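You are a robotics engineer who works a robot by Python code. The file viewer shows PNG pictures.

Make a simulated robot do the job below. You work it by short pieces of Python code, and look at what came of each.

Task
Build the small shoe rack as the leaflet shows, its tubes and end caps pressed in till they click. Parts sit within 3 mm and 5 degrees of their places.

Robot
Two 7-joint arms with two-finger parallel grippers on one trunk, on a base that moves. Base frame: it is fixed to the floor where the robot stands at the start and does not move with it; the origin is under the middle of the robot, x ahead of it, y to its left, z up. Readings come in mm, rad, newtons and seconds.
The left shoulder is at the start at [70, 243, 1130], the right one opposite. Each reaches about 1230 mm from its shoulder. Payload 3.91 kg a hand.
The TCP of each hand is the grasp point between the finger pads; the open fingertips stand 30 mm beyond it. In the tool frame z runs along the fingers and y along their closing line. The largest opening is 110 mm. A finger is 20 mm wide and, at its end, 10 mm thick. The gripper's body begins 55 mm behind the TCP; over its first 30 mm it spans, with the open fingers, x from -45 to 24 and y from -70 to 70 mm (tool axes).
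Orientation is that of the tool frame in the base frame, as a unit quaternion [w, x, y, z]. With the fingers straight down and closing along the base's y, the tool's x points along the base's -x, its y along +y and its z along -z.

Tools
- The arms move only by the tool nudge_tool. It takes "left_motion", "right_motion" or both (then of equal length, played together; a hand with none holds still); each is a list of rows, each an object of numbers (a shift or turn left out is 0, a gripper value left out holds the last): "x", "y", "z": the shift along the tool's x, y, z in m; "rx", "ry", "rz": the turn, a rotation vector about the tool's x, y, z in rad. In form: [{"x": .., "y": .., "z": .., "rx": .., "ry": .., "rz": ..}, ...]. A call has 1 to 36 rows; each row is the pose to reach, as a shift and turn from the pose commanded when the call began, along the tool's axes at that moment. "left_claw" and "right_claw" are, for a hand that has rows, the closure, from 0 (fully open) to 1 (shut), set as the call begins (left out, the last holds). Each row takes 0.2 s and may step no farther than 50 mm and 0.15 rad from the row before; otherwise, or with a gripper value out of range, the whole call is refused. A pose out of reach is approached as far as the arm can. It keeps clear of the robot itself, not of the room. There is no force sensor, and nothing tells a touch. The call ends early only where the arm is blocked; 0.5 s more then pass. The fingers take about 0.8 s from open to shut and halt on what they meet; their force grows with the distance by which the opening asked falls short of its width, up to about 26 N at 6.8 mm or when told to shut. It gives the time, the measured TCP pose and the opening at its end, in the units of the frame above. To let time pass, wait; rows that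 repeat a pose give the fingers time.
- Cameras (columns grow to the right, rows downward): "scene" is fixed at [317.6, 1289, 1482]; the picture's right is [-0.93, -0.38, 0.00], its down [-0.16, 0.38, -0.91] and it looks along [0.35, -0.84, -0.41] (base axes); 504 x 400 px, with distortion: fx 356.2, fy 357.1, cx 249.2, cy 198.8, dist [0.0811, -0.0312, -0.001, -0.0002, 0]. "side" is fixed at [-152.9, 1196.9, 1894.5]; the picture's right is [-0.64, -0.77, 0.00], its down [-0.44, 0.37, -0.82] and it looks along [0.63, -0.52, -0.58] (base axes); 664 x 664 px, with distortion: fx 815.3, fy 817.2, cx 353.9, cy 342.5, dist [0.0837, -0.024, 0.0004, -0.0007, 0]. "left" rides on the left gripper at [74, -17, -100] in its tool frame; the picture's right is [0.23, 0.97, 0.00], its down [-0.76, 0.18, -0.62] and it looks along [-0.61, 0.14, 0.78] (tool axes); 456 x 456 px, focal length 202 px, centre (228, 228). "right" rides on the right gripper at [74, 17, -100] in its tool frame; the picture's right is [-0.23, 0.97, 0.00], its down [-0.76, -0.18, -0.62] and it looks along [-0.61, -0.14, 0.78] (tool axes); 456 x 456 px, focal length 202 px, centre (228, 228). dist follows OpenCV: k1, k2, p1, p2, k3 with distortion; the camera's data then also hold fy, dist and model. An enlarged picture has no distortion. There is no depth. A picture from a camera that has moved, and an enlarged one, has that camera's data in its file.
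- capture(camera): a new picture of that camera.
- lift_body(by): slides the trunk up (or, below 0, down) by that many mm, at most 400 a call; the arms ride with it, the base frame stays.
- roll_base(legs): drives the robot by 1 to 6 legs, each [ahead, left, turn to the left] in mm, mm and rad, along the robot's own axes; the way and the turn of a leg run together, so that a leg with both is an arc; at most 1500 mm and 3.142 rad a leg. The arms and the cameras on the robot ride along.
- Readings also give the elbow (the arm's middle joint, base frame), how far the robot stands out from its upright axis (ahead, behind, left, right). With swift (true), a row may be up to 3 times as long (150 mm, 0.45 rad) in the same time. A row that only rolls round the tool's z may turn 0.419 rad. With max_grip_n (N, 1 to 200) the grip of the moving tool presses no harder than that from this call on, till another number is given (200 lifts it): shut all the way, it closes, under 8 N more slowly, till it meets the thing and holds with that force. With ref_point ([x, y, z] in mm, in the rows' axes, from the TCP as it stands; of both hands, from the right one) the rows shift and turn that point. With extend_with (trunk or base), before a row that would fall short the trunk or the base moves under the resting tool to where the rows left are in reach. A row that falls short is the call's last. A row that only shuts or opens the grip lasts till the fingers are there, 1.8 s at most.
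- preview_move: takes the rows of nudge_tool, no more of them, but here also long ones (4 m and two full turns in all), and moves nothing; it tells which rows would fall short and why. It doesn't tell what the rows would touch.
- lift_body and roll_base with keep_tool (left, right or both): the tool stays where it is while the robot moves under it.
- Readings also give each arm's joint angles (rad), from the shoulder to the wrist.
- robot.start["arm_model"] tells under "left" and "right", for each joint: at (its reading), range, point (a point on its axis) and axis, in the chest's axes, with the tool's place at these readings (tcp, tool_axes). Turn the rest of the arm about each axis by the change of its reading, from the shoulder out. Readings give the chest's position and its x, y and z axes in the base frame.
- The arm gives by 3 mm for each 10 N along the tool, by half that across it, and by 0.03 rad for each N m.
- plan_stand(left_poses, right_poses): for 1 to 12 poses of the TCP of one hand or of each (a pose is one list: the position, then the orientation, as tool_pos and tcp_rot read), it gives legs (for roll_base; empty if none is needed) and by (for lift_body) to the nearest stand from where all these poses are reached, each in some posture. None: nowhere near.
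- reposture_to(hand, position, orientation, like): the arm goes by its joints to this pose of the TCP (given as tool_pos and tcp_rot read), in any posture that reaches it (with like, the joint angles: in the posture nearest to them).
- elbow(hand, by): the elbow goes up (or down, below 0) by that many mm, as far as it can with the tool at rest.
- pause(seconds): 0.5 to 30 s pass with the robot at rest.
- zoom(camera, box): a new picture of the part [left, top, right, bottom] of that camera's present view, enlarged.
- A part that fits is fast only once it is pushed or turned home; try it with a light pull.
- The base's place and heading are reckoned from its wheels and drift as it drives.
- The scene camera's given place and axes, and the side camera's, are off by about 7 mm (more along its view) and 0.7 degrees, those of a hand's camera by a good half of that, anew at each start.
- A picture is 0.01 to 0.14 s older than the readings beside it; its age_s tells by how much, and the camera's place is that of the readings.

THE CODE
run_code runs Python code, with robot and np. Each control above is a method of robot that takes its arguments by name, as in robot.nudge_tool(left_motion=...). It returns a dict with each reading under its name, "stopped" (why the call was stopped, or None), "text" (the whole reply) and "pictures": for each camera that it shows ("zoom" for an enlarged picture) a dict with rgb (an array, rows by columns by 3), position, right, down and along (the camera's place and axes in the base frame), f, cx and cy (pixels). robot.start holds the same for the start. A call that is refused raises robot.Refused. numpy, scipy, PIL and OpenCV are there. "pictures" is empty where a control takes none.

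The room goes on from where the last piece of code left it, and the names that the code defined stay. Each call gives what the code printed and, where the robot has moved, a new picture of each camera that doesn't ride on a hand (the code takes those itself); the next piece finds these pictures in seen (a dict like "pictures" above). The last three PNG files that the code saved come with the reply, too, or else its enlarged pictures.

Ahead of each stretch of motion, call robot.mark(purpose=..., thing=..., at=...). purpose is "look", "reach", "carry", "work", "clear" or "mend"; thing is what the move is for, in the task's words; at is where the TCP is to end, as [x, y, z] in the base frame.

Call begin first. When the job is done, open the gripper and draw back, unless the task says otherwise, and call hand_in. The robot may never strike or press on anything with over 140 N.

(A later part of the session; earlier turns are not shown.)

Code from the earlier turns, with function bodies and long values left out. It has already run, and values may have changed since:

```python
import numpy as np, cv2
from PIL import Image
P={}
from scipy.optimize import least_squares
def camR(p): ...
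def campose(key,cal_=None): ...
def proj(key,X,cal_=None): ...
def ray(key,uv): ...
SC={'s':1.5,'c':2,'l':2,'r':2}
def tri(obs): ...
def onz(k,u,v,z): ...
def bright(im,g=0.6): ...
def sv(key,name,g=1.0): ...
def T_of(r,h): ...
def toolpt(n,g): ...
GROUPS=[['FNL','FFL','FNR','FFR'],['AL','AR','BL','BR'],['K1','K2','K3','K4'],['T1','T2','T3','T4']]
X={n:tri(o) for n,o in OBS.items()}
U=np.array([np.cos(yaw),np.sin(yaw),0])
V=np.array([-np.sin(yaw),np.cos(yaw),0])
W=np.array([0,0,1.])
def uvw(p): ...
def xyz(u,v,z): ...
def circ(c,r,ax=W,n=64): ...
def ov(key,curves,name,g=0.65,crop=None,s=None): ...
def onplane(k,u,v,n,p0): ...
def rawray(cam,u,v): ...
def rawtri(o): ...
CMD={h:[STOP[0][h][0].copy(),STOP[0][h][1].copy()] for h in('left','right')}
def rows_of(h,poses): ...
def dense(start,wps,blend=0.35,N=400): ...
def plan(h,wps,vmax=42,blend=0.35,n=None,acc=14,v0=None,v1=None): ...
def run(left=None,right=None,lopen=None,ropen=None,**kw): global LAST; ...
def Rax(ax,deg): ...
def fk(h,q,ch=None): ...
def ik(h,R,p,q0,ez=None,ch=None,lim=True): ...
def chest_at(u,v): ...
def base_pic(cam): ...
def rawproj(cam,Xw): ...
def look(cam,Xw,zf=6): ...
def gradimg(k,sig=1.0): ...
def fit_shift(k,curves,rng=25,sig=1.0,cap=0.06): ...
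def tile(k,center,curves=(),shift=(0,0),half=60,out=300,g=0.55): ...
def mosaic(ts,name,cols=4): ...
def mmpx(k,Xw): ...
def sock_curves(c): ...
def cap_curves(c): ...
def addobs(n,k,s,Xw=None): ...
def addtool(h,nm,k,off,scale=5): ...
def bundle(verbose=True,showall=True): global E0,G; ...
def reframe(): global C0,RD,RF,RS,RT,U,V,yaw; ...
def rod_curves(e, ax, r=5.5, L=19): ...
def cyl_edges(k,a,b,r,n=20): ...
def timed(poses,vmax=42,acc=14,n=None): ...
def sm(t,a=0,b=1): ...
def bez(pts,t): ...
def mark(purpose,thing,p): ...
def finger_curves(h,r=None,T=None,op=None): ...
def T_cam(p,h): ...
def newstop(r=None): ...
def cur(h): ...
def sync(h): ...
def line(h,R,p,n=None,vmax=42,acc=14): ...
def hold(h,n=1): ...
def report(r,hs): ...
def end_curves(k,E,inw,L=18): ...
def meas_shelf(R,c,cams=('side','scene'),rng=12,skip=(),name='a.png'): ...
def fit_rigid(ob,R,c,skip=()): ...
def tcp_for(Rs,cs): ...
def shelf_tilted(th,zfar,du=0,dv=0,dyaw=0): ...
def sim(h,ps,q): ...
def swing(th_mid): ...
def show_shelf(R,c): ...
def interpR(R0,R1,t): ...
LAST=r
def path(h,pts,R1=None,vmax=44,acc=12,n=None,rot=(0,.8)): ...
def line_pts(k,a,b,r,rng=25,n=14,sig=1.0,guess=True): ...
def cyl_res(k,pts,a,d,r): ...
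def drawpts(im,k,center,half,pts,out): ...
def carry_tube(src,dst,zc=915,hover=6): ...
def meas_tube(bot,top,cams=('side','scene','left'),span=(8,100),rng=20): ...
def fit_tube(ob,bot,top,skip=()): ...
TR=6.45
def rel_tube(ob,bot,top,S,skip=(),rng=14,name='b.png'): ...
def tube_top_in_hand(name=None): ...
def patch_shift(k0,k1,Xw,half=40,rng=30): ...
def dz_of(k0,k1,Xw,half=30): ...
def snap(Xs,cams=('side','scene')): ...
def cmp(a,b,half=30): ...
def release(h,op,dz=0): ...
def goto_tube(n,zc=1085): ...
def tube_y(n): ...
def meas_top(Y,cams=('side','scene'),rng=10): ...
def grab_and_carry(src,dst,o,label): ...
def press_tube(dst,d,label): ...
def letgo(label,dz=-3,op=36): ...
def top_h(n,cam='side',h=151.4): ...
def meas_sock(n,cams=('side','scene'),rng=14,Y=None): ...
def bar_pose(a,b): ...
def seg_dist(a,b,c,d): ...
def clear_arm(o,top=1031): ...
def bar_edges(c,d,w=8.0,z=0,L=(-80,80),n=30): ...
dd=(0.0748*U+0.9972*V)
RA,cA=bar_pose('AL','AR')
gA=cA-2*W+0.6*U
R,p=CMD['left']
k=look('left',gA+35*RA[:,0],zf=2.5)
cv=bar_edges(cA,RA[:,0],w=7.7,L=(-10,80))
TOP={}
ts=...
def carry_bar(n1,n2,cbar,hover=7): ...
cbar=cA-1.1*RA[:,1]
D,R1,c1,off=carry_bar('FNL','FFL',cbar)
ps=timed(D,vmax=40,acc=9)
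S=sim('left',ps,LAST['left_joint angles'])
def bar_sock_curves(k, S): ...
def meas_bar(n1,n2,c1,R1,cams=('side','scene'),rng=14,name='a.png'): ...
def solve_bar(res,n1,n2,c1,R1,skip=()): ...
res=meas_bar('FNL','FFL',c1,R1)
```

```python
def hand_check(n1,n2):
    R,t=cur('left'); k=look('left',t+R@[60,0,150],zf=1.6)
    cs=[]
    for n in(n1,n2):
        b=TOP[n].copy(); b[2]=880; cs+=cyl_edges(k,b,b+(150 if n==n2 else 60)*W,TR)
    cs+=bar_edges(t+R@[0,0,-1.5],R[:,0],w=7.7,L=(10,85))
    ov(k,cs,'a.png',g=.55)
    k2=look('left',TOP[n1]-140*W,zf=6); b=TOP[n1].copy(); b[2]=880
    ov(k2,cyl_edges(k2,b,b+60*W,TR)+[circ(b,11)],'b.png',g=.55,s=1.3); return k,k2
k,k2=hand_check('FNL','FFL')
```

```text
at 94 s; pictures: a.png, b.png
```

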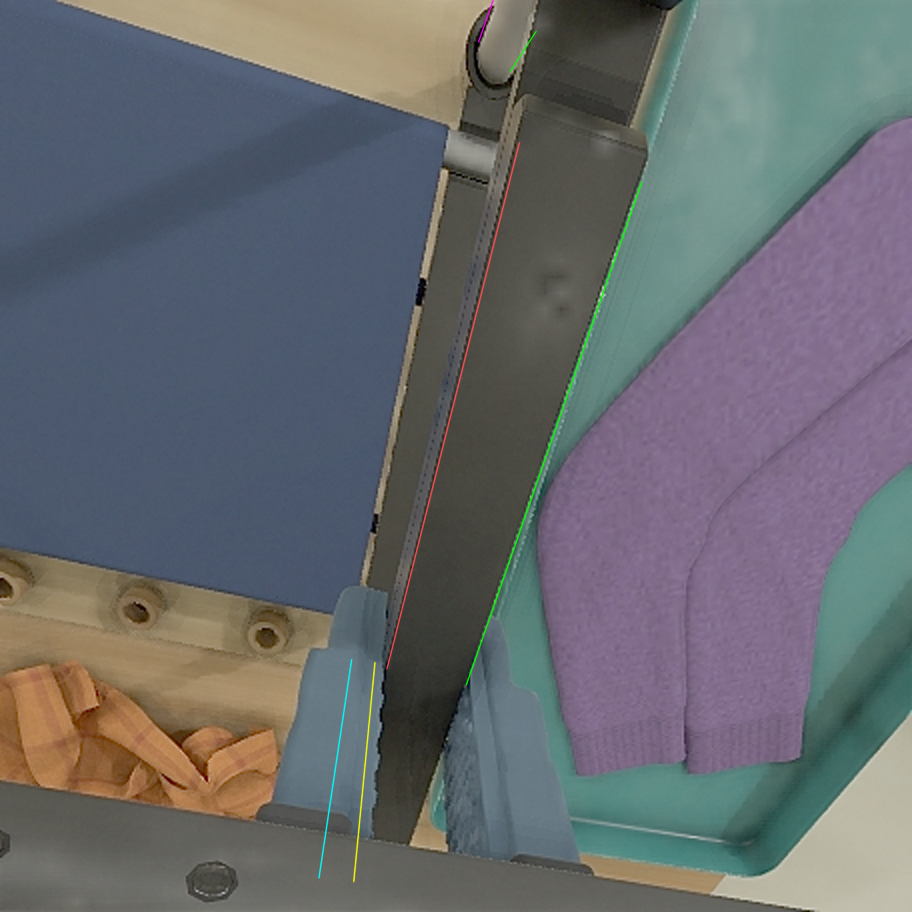

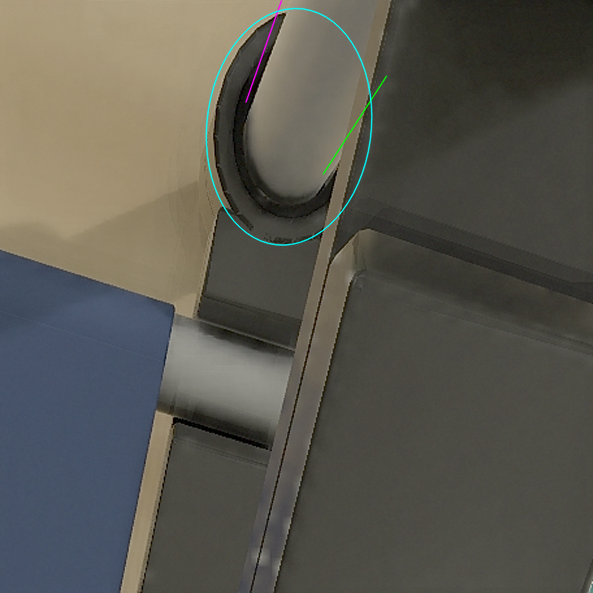

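```python
R,p=CMD['left']; ph=p+0.6*U-1.0*V
mark('work','side bar 1 (press onto its tubes)',ph-26*W)
r=run(left=[(R,ph-2*W)]+timed([(R,ph-2*W),(R,ph-37*W)],vmax=4.5,acc=3))
def sock_h(n,z,cams=('side','scene'),rng=10):
    S=TOP[n].copy(); S[2]=z; ts=[];o=[]
    for cam in cams:
        k=look(cam,S); cv=sock_curves(S); s,v=fit_shift(k,cv,rng=rng); e=proj(k,S+W)-proj(k,S)
        print(n,k,'top z',round(z+s@e/(e@e),2),'rel. to tube top',round(z+s@e/(e@e)-TOP[n][2],2),round(v,2)); ts.append(tile(k,S-15*W,cv,s,half=35/mmpx(k,S),out=250))
    return ts
mosaic(sock_h('FNL',1053.6)+sock_h('FFL',1053.6),'a.png')
```

```text
left uvw [   1.43  205.57 1052.41] read [  -0.34  206.61 1051.8 ] err [ 1.46 -0.46 12.81] rot err [ 1.23 -3.83 -2.61] open 15.4 elbow [-473.  360. 1132.] q [1.585, 1.007, -1.342, 1.41, 1.534, -1.799, 0.393]
t 96.4 stop# 46 stopped None chest [-5.0, 57.7, 1118.1]
FNL s301 top z 1056.3 rel. to tube top 23.99 0.09
FNL c302 top z 1054.99 rel. to tube top 22.68 0.84
FFL s303 top z 1053.6 rel. to tube top 22.01 0.79
FFL c304 top z 1053.59 rel. to tube top 22.0 0.82
at 96 s; pictures: scene, side, a.png
```

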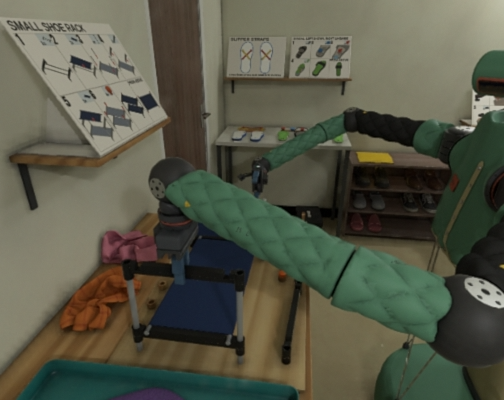

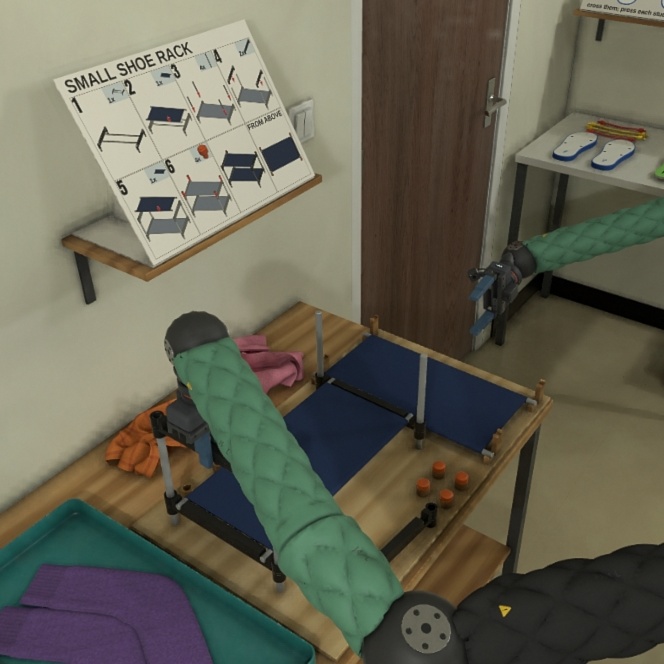

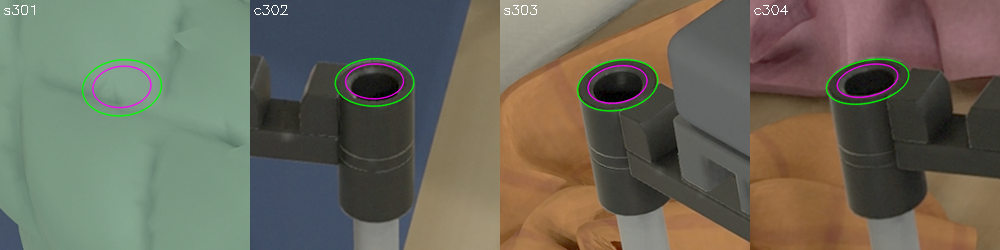

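```python
def pull_bar(n1,n2,target,cams=('scene','side')):
    R,p=CMD['left']; pts=[]
    for n in(n1,n2):
        a=TOP[n].copy(); a[2]=1036; b=TOP[n].copy(); b[2]=862; pts+=[a,b]
    A=snap(pts,cams)
    run(left=line('left',R,target,n=3))
    B=snap(pts,cams); cmp(A,B)
    mosaic([tile(k,Y,half=30/mmpx(k,Y),out=150) for k,Y in A+B],'a.png',8)
pull_bar('FNL','FFL',ph-21.5*W)
```

```text
left uvw [   1.84  205.67 1056.28] read [   0.7   206.25 1055.6 ] err [ 1.87 -0.36  1.18] rot err [-2.56 -0.34 -3.24] open 15.4 elbow [-470.  363. 1132.] q [1.588, 1.007, -1.335, 1.414, 1.536, -1.81, 0.396]
t 97.5 stop# 47 stopped None chest [-4.2, 60.8, 1118.9]
   c [-120.  206. 1036.] dz, lateral, match (4.24, -0.3, 0.89)
   s [-120.  206. 1036.] dz, lateral, match (2.16, -2.35, 0.97)
   c [-120.  206.  862.] dz, lateral, match (-0.06, -0.22, 0.96)
   s [-120.  206.  862.] dz, lateral, match (1.54, -2.52, 0.98)
   c [ 119.  205. 1036.] dz, lateral, match (3.63, -0.2, 0.86)
   s [ 119.  205. 1036.] dz, lateral, match (3.65, -0.28, 0.84)
   c [119. 205. 862.] dz, lateral, match (0.11, -0.14, 0.94)
   s [119. 205. 862.] dz, lateral, match (0.28, -0.1, 0.95)
at 97 s; pictures: scene, side, a.png
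```

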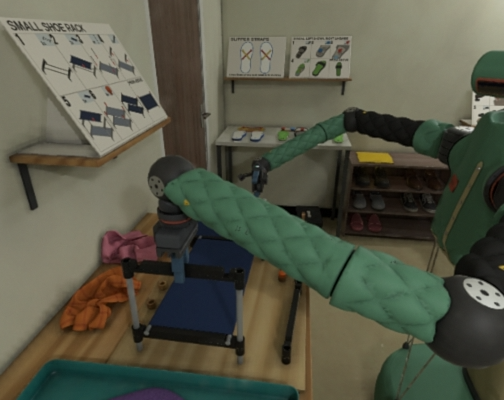

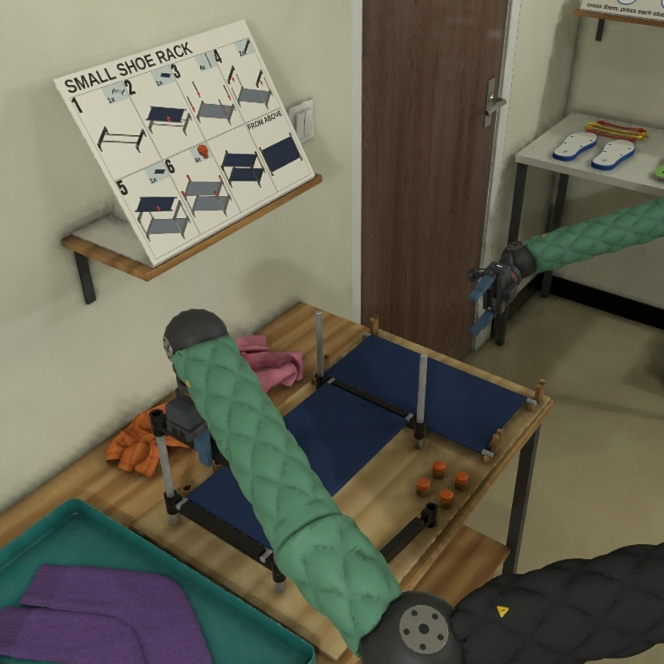

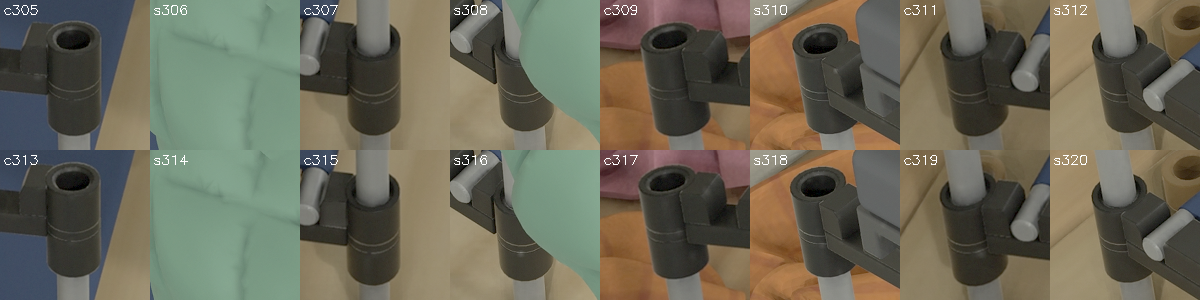

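```python
R,p=CMD['left']
kb0=look('left',cur('left')[1]+cur('left')[0]@[75,0,0],zf=4)
mark('work','side bar 1 (lift clear and press home again)',ph-26*W)
r=run(left=line('left',R,ph-3*W,vmax=8,acc=4))
c2=c1-1.5*W
res=meas_bar('FNL','FFL',c2,R1); x=solve_bar(res,'FNL','FFL',c2,R1,skip=[res['FNL','side'][0]])
```

```text
left uvw [   0.08  205.67 1074.06] read [  -0.28  204.43 1074.  ] err [ 0.11 -0.36  0.46] rot err [-1.58  0.16 -2.1 ] open 15.4 elbow [-467.  359. 1141.] q [1.604, 1.0, -1.325, 1.405, 1.539, -1.836, 0.394]
t 99.3 stop# 48 stopped None chest [-4.0, 60.9, 1119.0]
FNL s322 0.13 0.14 [1.9  0.87]
FNL c323 0.82 0.96 [-0.2 -0.4]
FFL s324 0.82 0.99 [0.77 0.9 ]
FFL c325 0.81 0.99 [0.62 0.31]
   FNL c323 [0.98 0.19] 0.4
   FFL s324 [0.6 0.8] 0.6
   FFL c325 [0.86 0.52] 0.89
FFL need [ 1.06 -0.04] socket top [ 118.43  204.57 1076.47] tube [ 119.26  204.71 1031.59]
du,dv,dv at far end by yaw [ 1.06 -1.74  1.7 ] res [-0.  0.  0.]
at 99 s; pictures: scene, side, a.png
```

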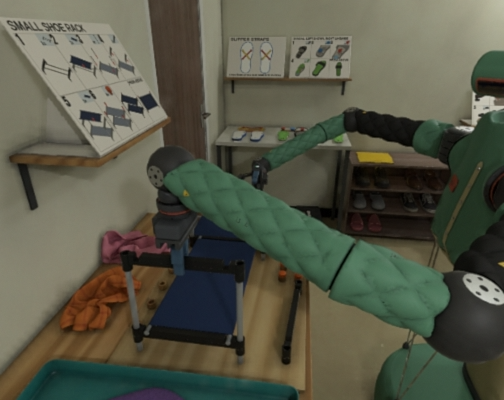

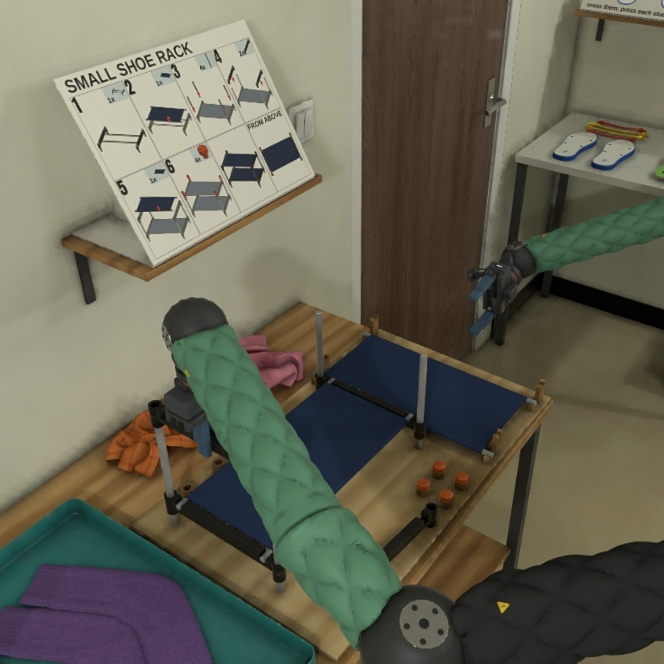

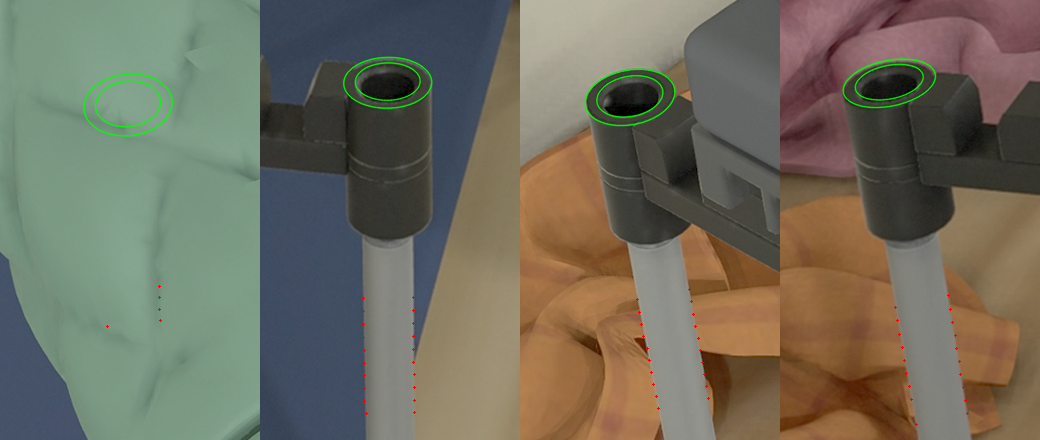

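```python
ph=ph+0.5*U
r=run(left=timed([(R,ph-3*W),(R,ph-41*W)],vmax=4.5,acc=3))
kb1=look('left',cur('left')[1]+cur('left')[0]@[75,0,0],zf=4)
ts=sock_h('FNL',1053.6,cams=('scene',))+sock_h('FFL',1053.6)
Image.fromarray(np.hstack([bright(P[k]['rgb']) for k in(kb0,kb1)])).save('b.png')
pull_bar('FNL','FFL',ph-21.5*W)
```

```text
left uvw [  -0.05  206.46 1052.98] read [   0.19  206.27 1050.  ] err [-0.52  0.43 17.38] rot err [ 0.37 -4.96 -0.28] open 15.4 elbow [-470.  360. 1133.] q [1.59, 1.005, -1.349, 1.408, 1.536, -1.796, 0.393]
t 101.4 stop# 49 stopped None chest [-6.7, 57.7, 1118.0]
FNL c327 top z 1054.74 rel. to tube top 22.43 0.84
FFL s328 top z 1053.57 rel. to tube top 21.98 0.8
FFL c329 top z 1053.38 rel. to tube top 21.79 0.8
left uvw [   1.87  205.21 1057.93] read [   2.05  205.49 1054.7 ] err [ 1.4  -0.82  2.83] rot err [ 0.71 -0.27 -4.13] open 15.4 elbow [-470.  363. 1135.] q [1.593, 1.005, -1.342, 1.408, 1.539, -1.808, 0.394]
t 102.5 stop# 50 stopped None chest [-3.4, 60.3, 1116.5]
   c [-120.  206. 1036.] dz, lateral, match (4.76, -1.44, 0.75)
   s [-120.  206. 1036.] dz, lateral, match (3.15, -2.91, 0.97)
   c [-120.  206.  862.] dz, lateral, match (-0.37, -1.45, 0.94)
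   s [-120.  206.  862.] dz, lateral, match (2.8, -2.95, 0.97)
   c [ 119.  205. 1036.] dz, lateral, match (4.29, -0.84, 0.94)
   s [ 119.  205. 1036.] dz, lateral, match (4.81, -0.28, 0.88)
   c [119. 205. 862.] dz, lateral, match (0.64, -1.08, 0.91)
   s [119. 205. 862.] dz, lateral, match (1.15, -0.73, 0.96)
at 103 s; pictures: scene, side, b.png, a.png
```

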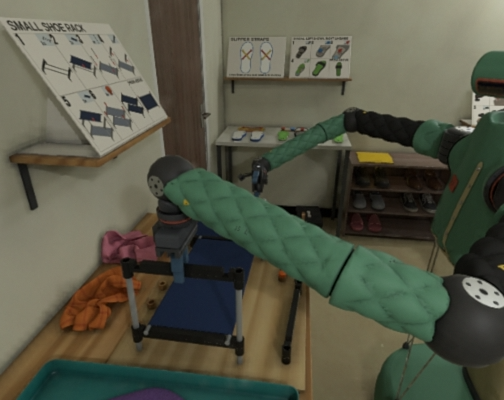

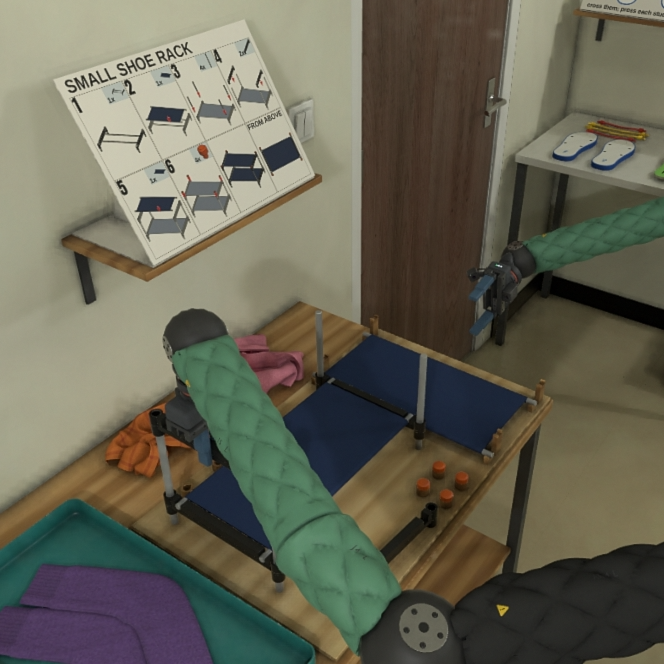

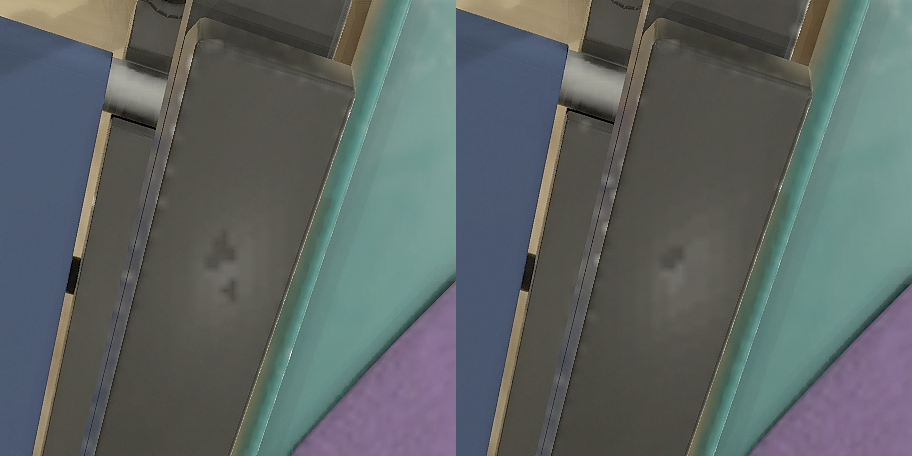

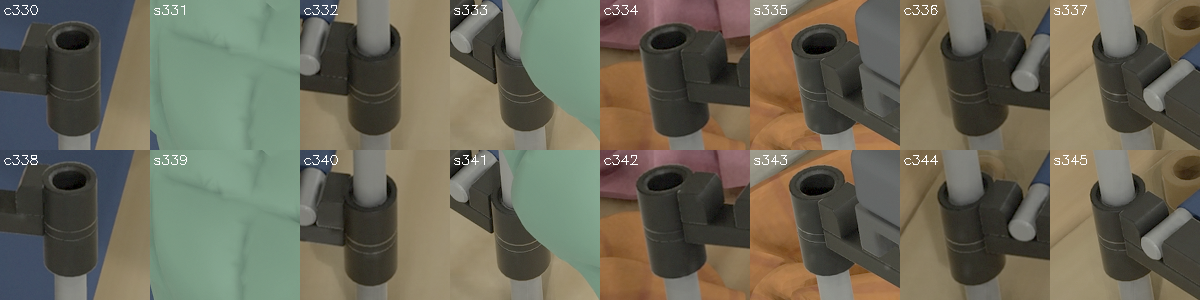

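```python
mark('work','side bar 1 (seat it)',ph-26*W)
r=run(left=line('left',R,ph-28.5*W,n=2))
mark('clear','side bar 1',ph+30*W)
r=run(left=hold('left'),lopen=34)
o2,t2=meas_sock('BL',rng=8); o3,t3=meas_sock('BR',rng=8); mosaic(t2+t3,'a.png')
RB,cB=bar_pose('BL','BR'); gB=cB-2*W
R,p=CMD['left']; up=p+48*W
D=[(R,p+(up-p)*t) for t in np.linspace(0,1,8)[:-1]]
b=gB.copy(); b[2]=1160
for t in np.linspace(0,1,100):
    D.append((interpR(R,RB,sm(t,0,.75)),bez([up,up+35*W,b,b-90*W,gB+120*W,gB+55*W],t)))
ps=timed(D,vmax=44,acc=9)
S=sim('left',ps,LAST['left_joint angles'])
for (R_,p_),o in list(zip(ps,S)): print(uvw(p_).round(),o[0],o[2].round(),round(clear_arm(o,1054)))
```

```text
left uvw [   1.99  206.37 1051.88] read [   0.75  206.85 1050.8 ] err [1.52 0.34 3.78] rot err [-2.31 -5.56 -2.39] open 15.4 elbow [-471.  363. 1132.] q [1.587, 1.007, -1.34, 1.412, 1.536, -1.799, 0.394]
t 103.3 stop# 51 stopped None chest [-3.9, 59.2, 1116.4]
left uvw [   1.99  207.76 1048.79] read [   1.28  206.51 1047.9 ] err [1.52 1.73 0.69] rot err [-2.67  6.37 -2.75] open 33.5 elbow [-473.  362. 1128.] q [1.585, 1.007, -1.342, 1.41, 1.539, -1.803, 0.393]
t 104.1 stop# 52 stopped None chest [-3.5, 59.6, 1116.2]
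BL s346 [-220.87  187.59  849.97] 0.08
BL c347 [-221.8   184.51  849.97] 0.84
BR s348 [-241.36  -53.45  849.78] 0.87
BR c349 [-244.47  -50.08  849.78] 0.35
[   0.  206. 1053.] [ 1.57  0.99 -1.35  1.38  1.53 -1.78  0.38] [-466.  353. 1139.] 166
[   0.  206. 1067.] [ 1.58  0.99 -1.35  1.37  1.53 -1.8   0.37] [-465.  352. 1145.] 176
[   0.  206. 1090.] [ 1.61  0.98 -1.34  1.36  1.54 -1.83  0.37] [-462.  349. 1153.] 193
[ -15.  196. 1111.] [ 1.63  1.   -1.33  1.41  1.56 -1.86  0.34] [-469.  354. 1159.] 210
[ -44.  179. 1119.] [ 1.63  1.03 -1.32  1.5   1.58 -1.87  0.27] [-484.  365. 1160.] 220
[ -71.  163. 1122.] [ 1.63  1.06 -1.31  1.59  1.61 -1.88  0.19] [-498.  374. 1159.] 227
[ -95.  148. 1122.] [ 1.62  1.09 -1.3   1.66  1.63 -1.88  0.1 ] [-510.  382. 1158.] 233
[-117.  135. 1120.] [ 1.62  1.11 -1.3   1.73  1.65 -1.88 -0.  ] [-520.  388. 1156.] 238
[-137.  122. 1115.] [ 1.61  1.13 -1.29  1.8   1.66 -1.87 -0.1 ] [-529.  394. 1153.] 242
[-155.  111. 1108.] [ 1.6   1.15 -1.29  1.85  1.67 -1.86 -0.21] [-538.  398. 1151.] 245
[-172.  101. 1100.] [ 1.59  1.16 -1.28  1.9   1.68 -1.85 -0.32] [-546.  403. 1147.] 247
[-187.   92. 1088.] [ 1.57  1.18 -1.29  1.95  1.68 -1.84 -0.43] [-553.  406. 1143.] 246
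[-201.   84. 1073.] [ 1.55  1.19 -1.29  2.    1.68 -1.81 -0.55] [-560.  410. 1139.] 244
[-213.   76. 1052.] [ 1.53  1.21 -1.3   2.04  1.67 -1.78 -0.67] [-567.  413. 1133.] 238
[-225.   69. 1015.] [ 1.49  1.23 -1.32  2.08  1.63 -1.73 -0.78] [-576.  417. 1123.] 224
[-230.   66.  976.] [ 1.44  1.24 -1.35  2.1   1.59 -1.68 -0.79] [-581.  419. 1113.] 207
[-231.   65.  944.] [ 1.4   1.24 -1.37  2.11  1.55 -1.63 -0.79] [-584.  420. 1105.] 194
[-231.   65.  922.] [ 1.38  1.24 -1.39  2.11  1.52 -1.6  -0.79] [-585.  420. 1099.] 187
[-231.   65.  908.] [ 1.36  1.24 -1.4   2.11  1.5  -1.58 -0.79] [-585.  420. 1095.] 183
[-231.   65.  903.] [ 1.36  1.24 -1.4   2.11  1.5  -1.57 -0.79] [-585.  420. 1094.] 182
at 104 s; pictures: scene, side, a.png
```

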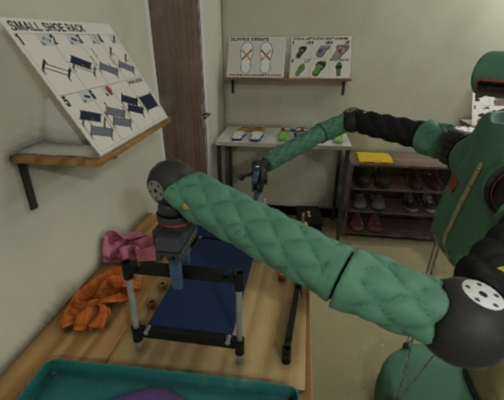

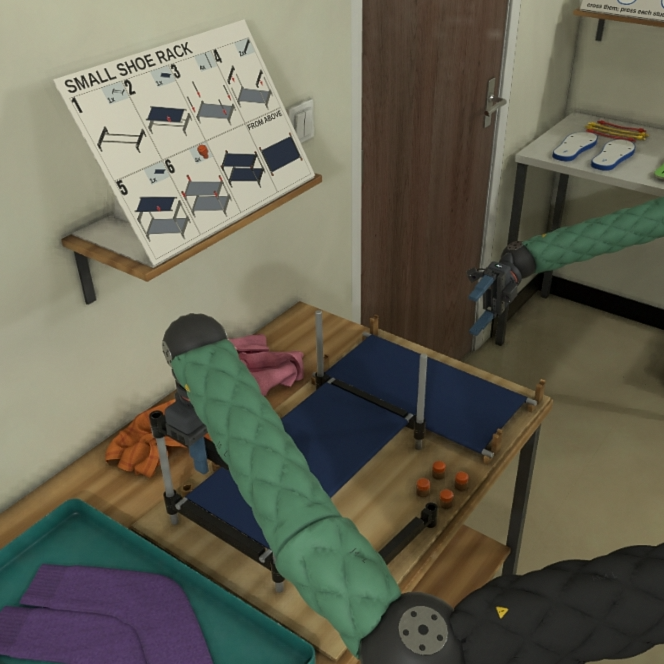

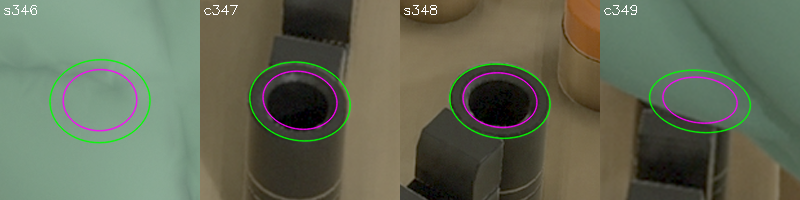

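```python
mark('reach','side bar 2',gB)
r=run(left=ps)
k=look('left',cB+25*RB[:,0],zf=2)
cv=bar_edges(cB,RB[:,0],w=7.7,L=(-80,80))
ov(k,cv+[circ(X['BL'],11)]+finger_curves('left',T=cur('left')),'a.png',g=.5)
print((cB-cur('left')[1])@cur('left')[0])
o2,t2=meas_sock('BL',rng=8); o3,t3=meas_sock('BR',rng=8); mosaic(t2+t3+sock_h('FNL',1053.6)+sock_h('FFL',1053.6),'b.png') if False else None
ts=sock_h('FNL',1053.6)+sock_h('FFL',1053.6); mosaic(ts,'b.png')
```

```text
left uvw [-230.55   64.64  904.  ] read [-230.61   65.51  902.8 ] err [ 0.84 -0.61  1.12] rot err [-2.69  0.23 -0.39] open 33.5 elbow [-587.  426. 1087.] q [1.379, 1.25, -1.389, 2.133, 1.513, -1.595, -0.777]
t 108.6 stop# 53 stopped None chest [-5.1, 59.6, 1116.2]
[ 0.69 -0.88 54.12]
BL s351 [-222.    184.58  849.97] 0.82
BL c352 [-221.77  184.56  849.97] 0.83
BR s353 [-241.59  -53.34  849.78] 0.28
BR c354 [-241.09  -53.35  849.78] 0.61
FNL s355 top z 1054.3 rel. to tube top 21.99 0.75
FNL c356 top z 1054.84 rel. to tube top 22.52 0.77
FFL s357 top z 1054.25 rel. to tube top 22.66 0.79
FFL c358 top z 1053.94 rel. to tube top 22.35 0.78
at 109 s; pictures: scene, side, a.png, b.png
```

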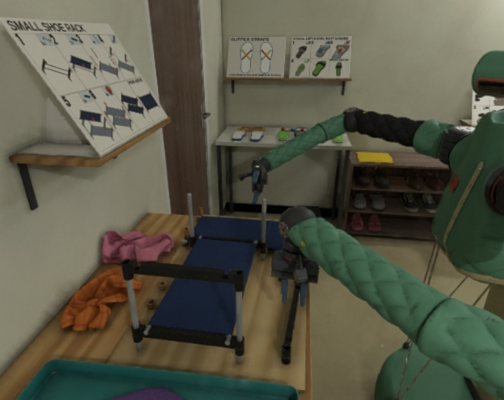

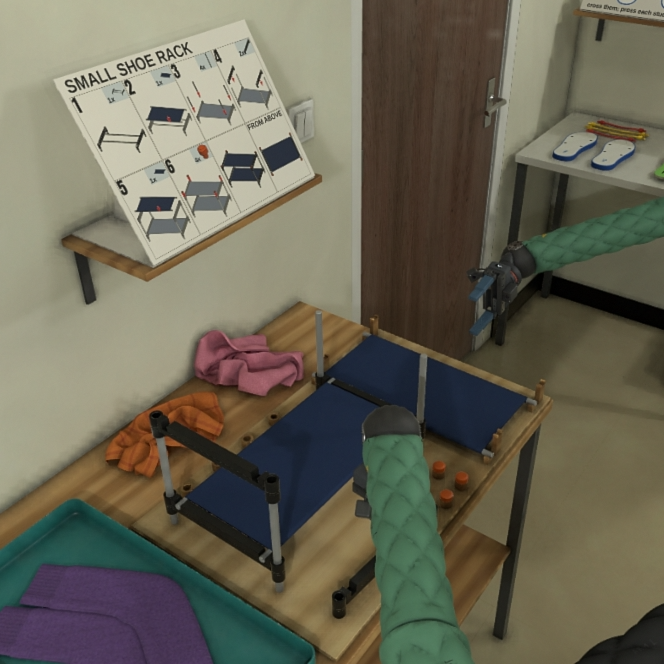

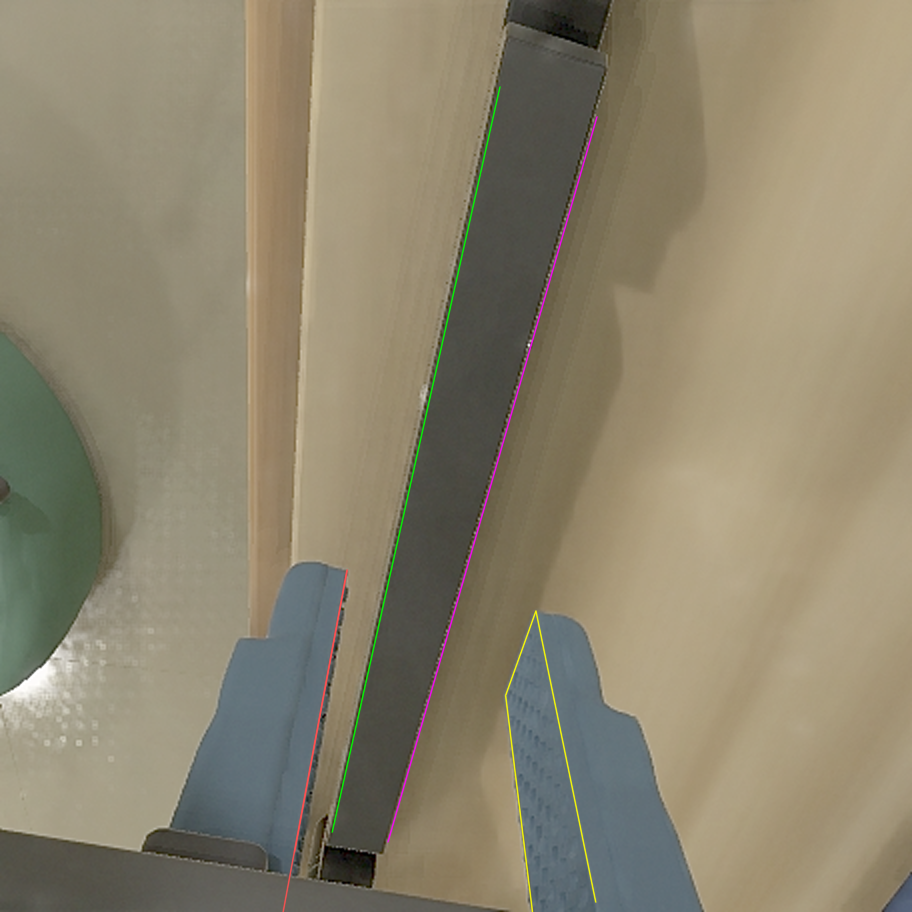

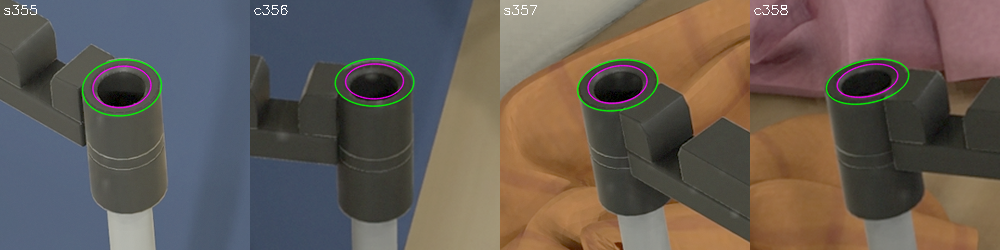

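```python
r=run(left=line('left',RB,gB-0.7*RB[:,1],vmax=22,acc=9))
o2,t2=meas_sock('BL',rng=8)
ok=np.linalg.norm((onz(*o2[1],850)-X['BL'])[:2])<3; print(ok)
assert ok
r=run(left=hold('left'),lopen=0)
ts=[]
for n in('FNR','FFR'):
    Y,t=meas_top(TOP[n],rng=8); ts+=[cv2.resize(a,(200,200)) for a in t]; print(n,uvw(Y),uvw(TOP[n]))
mosaic(ts,'b.png',4)
cbar=cB.copy()
D,R1,c1,off=carry_bar('FNR','FFR',cbar); ps=timed(D,vmax=40,acc=9)
S=sim('left',ps,LAST['left_joint angles'])
for (R_,p_),o in list(zip(ps,S))[::3]+[(ps[-1],S[-1])]: print(uvw(p_).round(),o[0],o[2].round(),round(clear_arm(o,1054)))
print(robot.preview_move(left_motion=rows_of('left',ps))['text'])
```

```text
left uvw [-231.75   64.97  848.77] read [-232.31   64.08  847.5 ] err [ 0.34 -0.34  0.89] rot err [-2.27  0.47 -0.54] open 33.5 elbow [-585.  424. 1069.] q [1.304, 1.243, -1.417, 2.122, 1.438, -1.524, -0.777]
t 109.9 stop# 54 stopped None chest [-5.0, 59.6, 1116.2]
BL s359 [-221.84  185.46  849.97] 0.79
BL c360 [-221.8   184.51  849.97] 0.81
True
left uvw [-231.98   65.19  848.27] read [-232.65   64.37  847.  ] err [ 0.11 -0.12  0.4 ] rot err [-2.51  1.36 -0.49] open 15.5 elbow [-587.  425. 1069.] q [1.302, 1.243, -1.419, 2.122, 1.438, -1.522, -0.778]
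t 110.7 stop# 55 stopped None chest [-5.1, 59.6, 1116.2]
FNR [-121.99 -203.78 1031.01] [-121.99 -204.47 1030.86]
FFR [ 118.73 -206.75 1029.83] [ 117.79 -205.1  1030.64]
bar axis to tube axis, least 36.84695618032033
[-232.   65.  853.] [ 1.29  1.23 -1.43  2.1   1.43 -1.51 -0.79] [-585.  418. 1078.] 178
[-232.   65.  920.] [ 1.37  1.24 -1.38  2.11  1.52 -1.6  -0.79] [-585.  420. 1097.] 187
[-231.   64. 1037.] [ 1.5   1.22 -1.29  2.09  1.66 -1.76 -0.78] [-574.  416. 1127.] 242
[-181.    5. 1108.] [ 1.6   1.05 -1.27  1.97  1.71 -1.86 -0.54] [-491.  370. 1151.] 267
[-125.  -60. 1117.] [ 1.63  0.88 -1.31  1.84  1.69 -1.85 -0.12] [-423.  316. 1163.] 249
[ -77. -118. 1117.] [ 1.64  0.75 -1.34  1.71  1.67 -1.84  0.28] [-373.  262. 1171.] 235
[ -34. -168. 1112.] [ 1.65  0.63 -1.37  1.59  1.64 -1.82  0.66] [-336.  210. 1176.] 226
[  -4. -203. 1095.] [ 1.64  0.55 -1.39  1.5   1.62 -1.79  0.95] [-315.  173. 1173.] 219
[  -2. -205. 1077.] [ 1.63  0.55 -1.4   1.5   1.61 -1.77  0.95] [-314.  173. 1165.] 213
every row is in reach
at 111 s; pictures: scene, side, b.png
```

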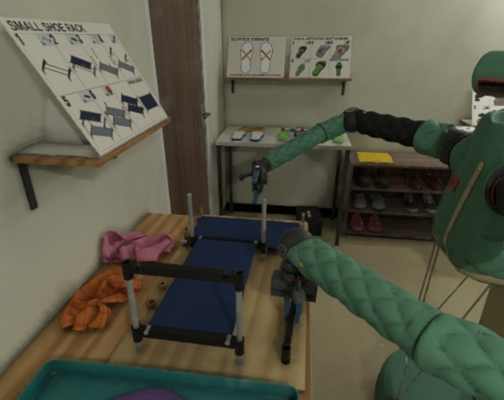

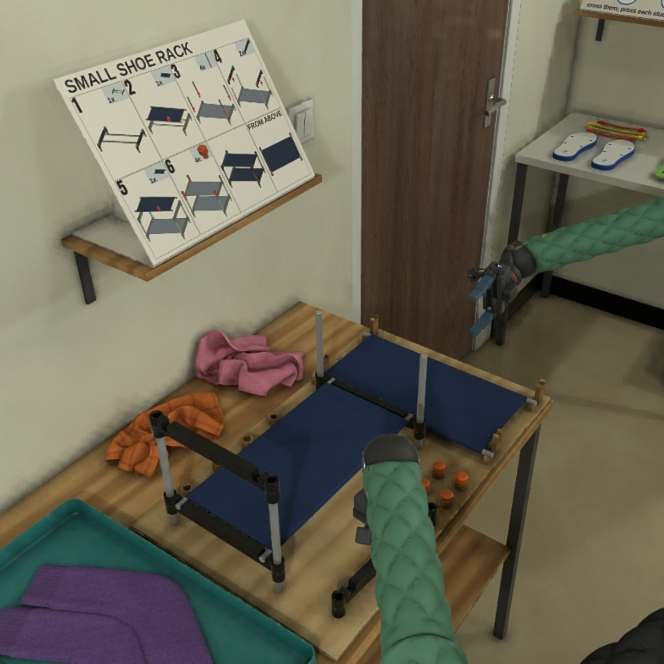

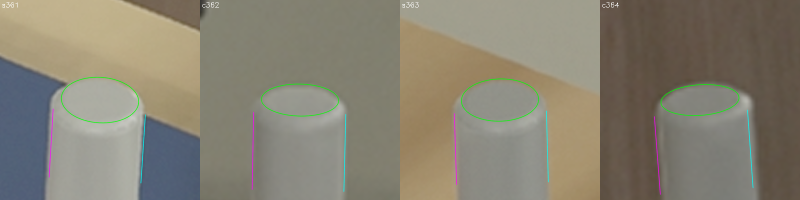

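```python
mark('carry','side bar 2',ps[-1][1])
r=run(left=ps)
k,k2=hand_check('FNR','FFR')
res=meas_bar('FNR','FFR',c1,R1,cams=('side','scene'),name='c.png',rng=8); x=solve_bar(res,'FNR','FFR',c1,R1)
```

```text
left uvw [  -0.51 -203.92 1076.86] read [  -2.36 -203.95 1076.7 ] err [1.6  1.56 0.26] rot err [-0.89  1.74 -5.26] open 15.5 elbow [-323.  184. 1184.] q [1.688, 0.569, -1.454, 1.532, 1.658, -1.747, 0.97]
t 116.6 stop# 56 stopped None chest [-1.9, 58.6, 1122.2]
FNR s367 0.79 1.0 [-0.09 -0.32]
FNR c368 0.18 0.95 [-4.27  2.71]
FFR s369 0.87 0.85 [ 0.59 -0.41]
FFR c370 0.86 1.0 [-0.41  0.72]
   FNR s367 [0.87 0.5 ] 0.33
   FNR c368 [0.99 0.11] -4.2
FNR need [-5.31  9.93] socket top [-116.5  -213.53 1071.69] tube [-121.99 -204.47 1030.86]
   FFR s369 [0.78 0.63] 0.3
   FFR c370 [0.94 0.33] -0.45
FFR need [-1.15  1.9 ] socket top [ 119.36 -208.38 1076.6 ] tube [ 117.79 -205.1  1030.64]
du,dv,dv at far end by yaw [-4.21  7.2  -0.44] res [-0.18  0.85  0.67 -1.28]
at 117 s; pictures: scene, side, a.png, b.png, c.png
```

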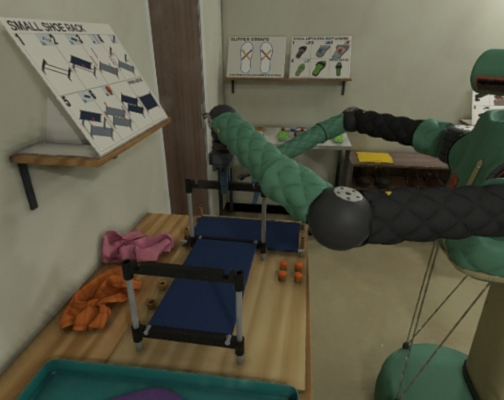

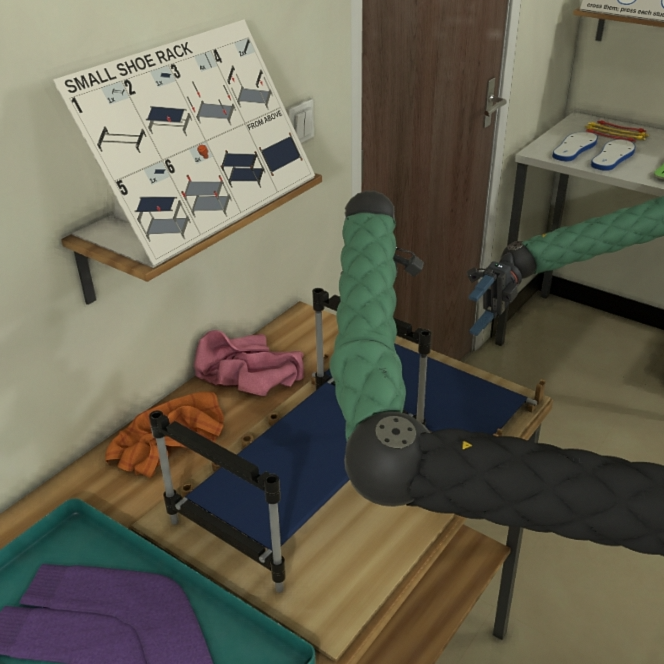

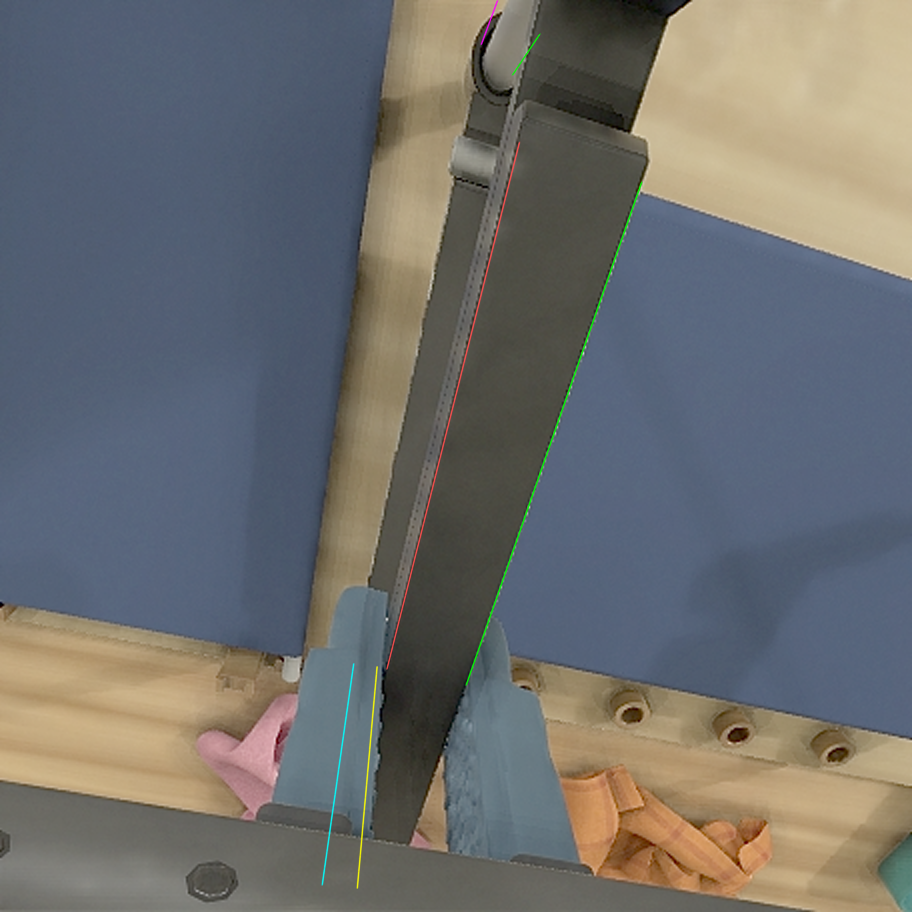

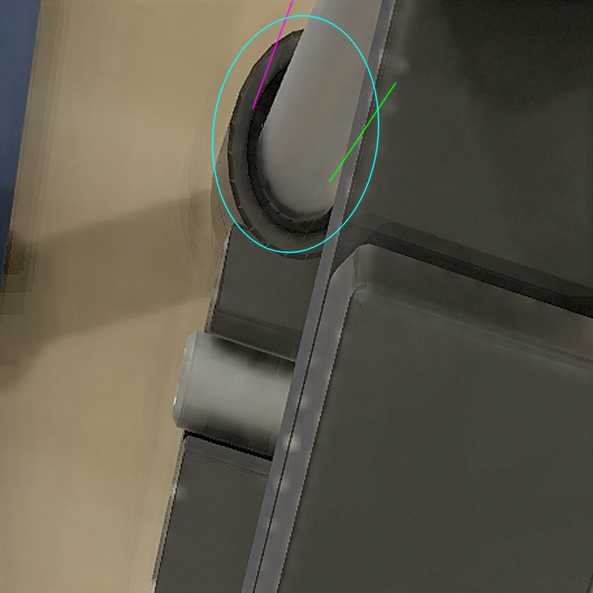

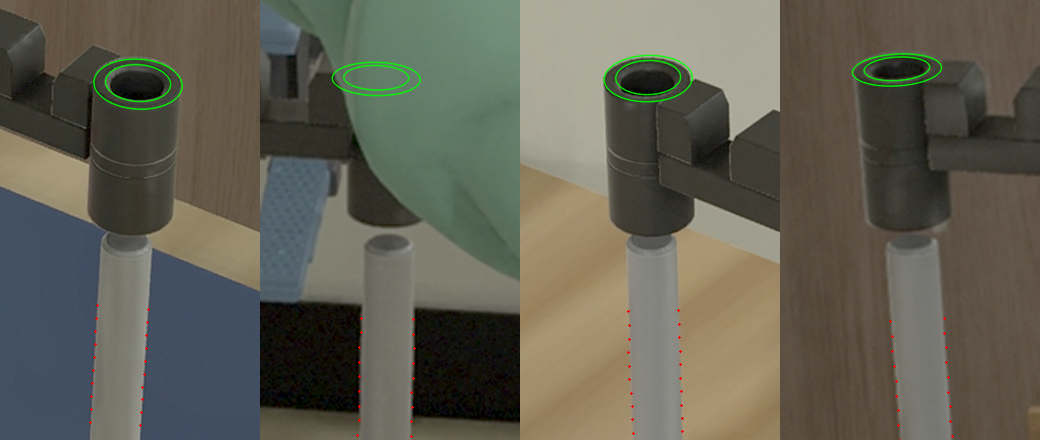

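```python
R,p=CMD['left']; ph=p-0.6*U+1.3*V
mark('work','side bar 2 (press onto its tubes)',ph-25*W)
r=run(left=[(R,ph-2*W)]+timed([(R,ph-2*W),(R,ph-39*W)],vmax=4.5,acc=3))
ts=sock_h('FNR',1053.2,rng=5)+sock_h('FFR',1053.2,rng=5); mosaic(ts,'b.png')
if LAST['left_tool_pos'][2]<1055: pull_bar('FNR','FFR',ph-21*W)
```

```text
left uvw [  -1.83 -202.69 1052.56] read [  -1.17 -204.97 1051.2 ] err [ 0.87  1.5  14.96] rot err [-3.37 -0.19 -4.27] open 15.5 elbow [-323.  188. 1171.] q [1.672, 0.576, -1.478, 1.541, 1.648, -1.712, 0.967]
t 118.9 stop# 57 stopped None chest [-4.3, 57.4, 1119.5]
FNR s371 top z 1052.52 rel. to tube top 21.66 0.8
FNR c372 top z 1050.92 rel. to tube top 20.06 0.21
FFR s373 top z 1052.24 rel. to tube top 21.6 0.83
FFR c374 top z 1052.52 rel. to tube top 21.88 0.85
left uvw [  -1.4  -203.2  1056.95] read [  -2.62 -202.95 1056.2 ] err [1.3  0.99 1.35] rot err [-0.33  3.25 -5.8 ] open 15.5 elbow [-321.  187. 1173.] q [1.677, 0.576, -1.471, 1.545, 1.653, -1.724, 0.972]
t 120.0 stop# 58 stopped None chest [-3.0, 57.5, 1118.2]
   c [-122. -204. 1036.] dz, lateral, match (7.94, -4.11, 0.97)
   s [-122. -204. 1036.] dz, lateral, match (5.73, 0.25, 0.89)
   c [-122. -204.  862.] dz, lateral, match (-0.07, 0.04, 0.93)
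   s [-122. -204.  862.] dz, lateral, match (0.16, 0.38, 0.98)
   c [ 118. -205. 1036.] dz, lateral, match (4.33, 0.09, 0.94)
   s [ 118. -205. 1036.] dz, lateral, match (4.42, 0.12, 0.93)
   c [ 118. -205.  862.] dz, lateral, match (0.05, 0.16, 0.98)
   s [ 118. -205.  862.] dz, lateral, match (0.0, 0.09, 0.97)
at 120 s; pictures: scene, side, b.png, a.png
```

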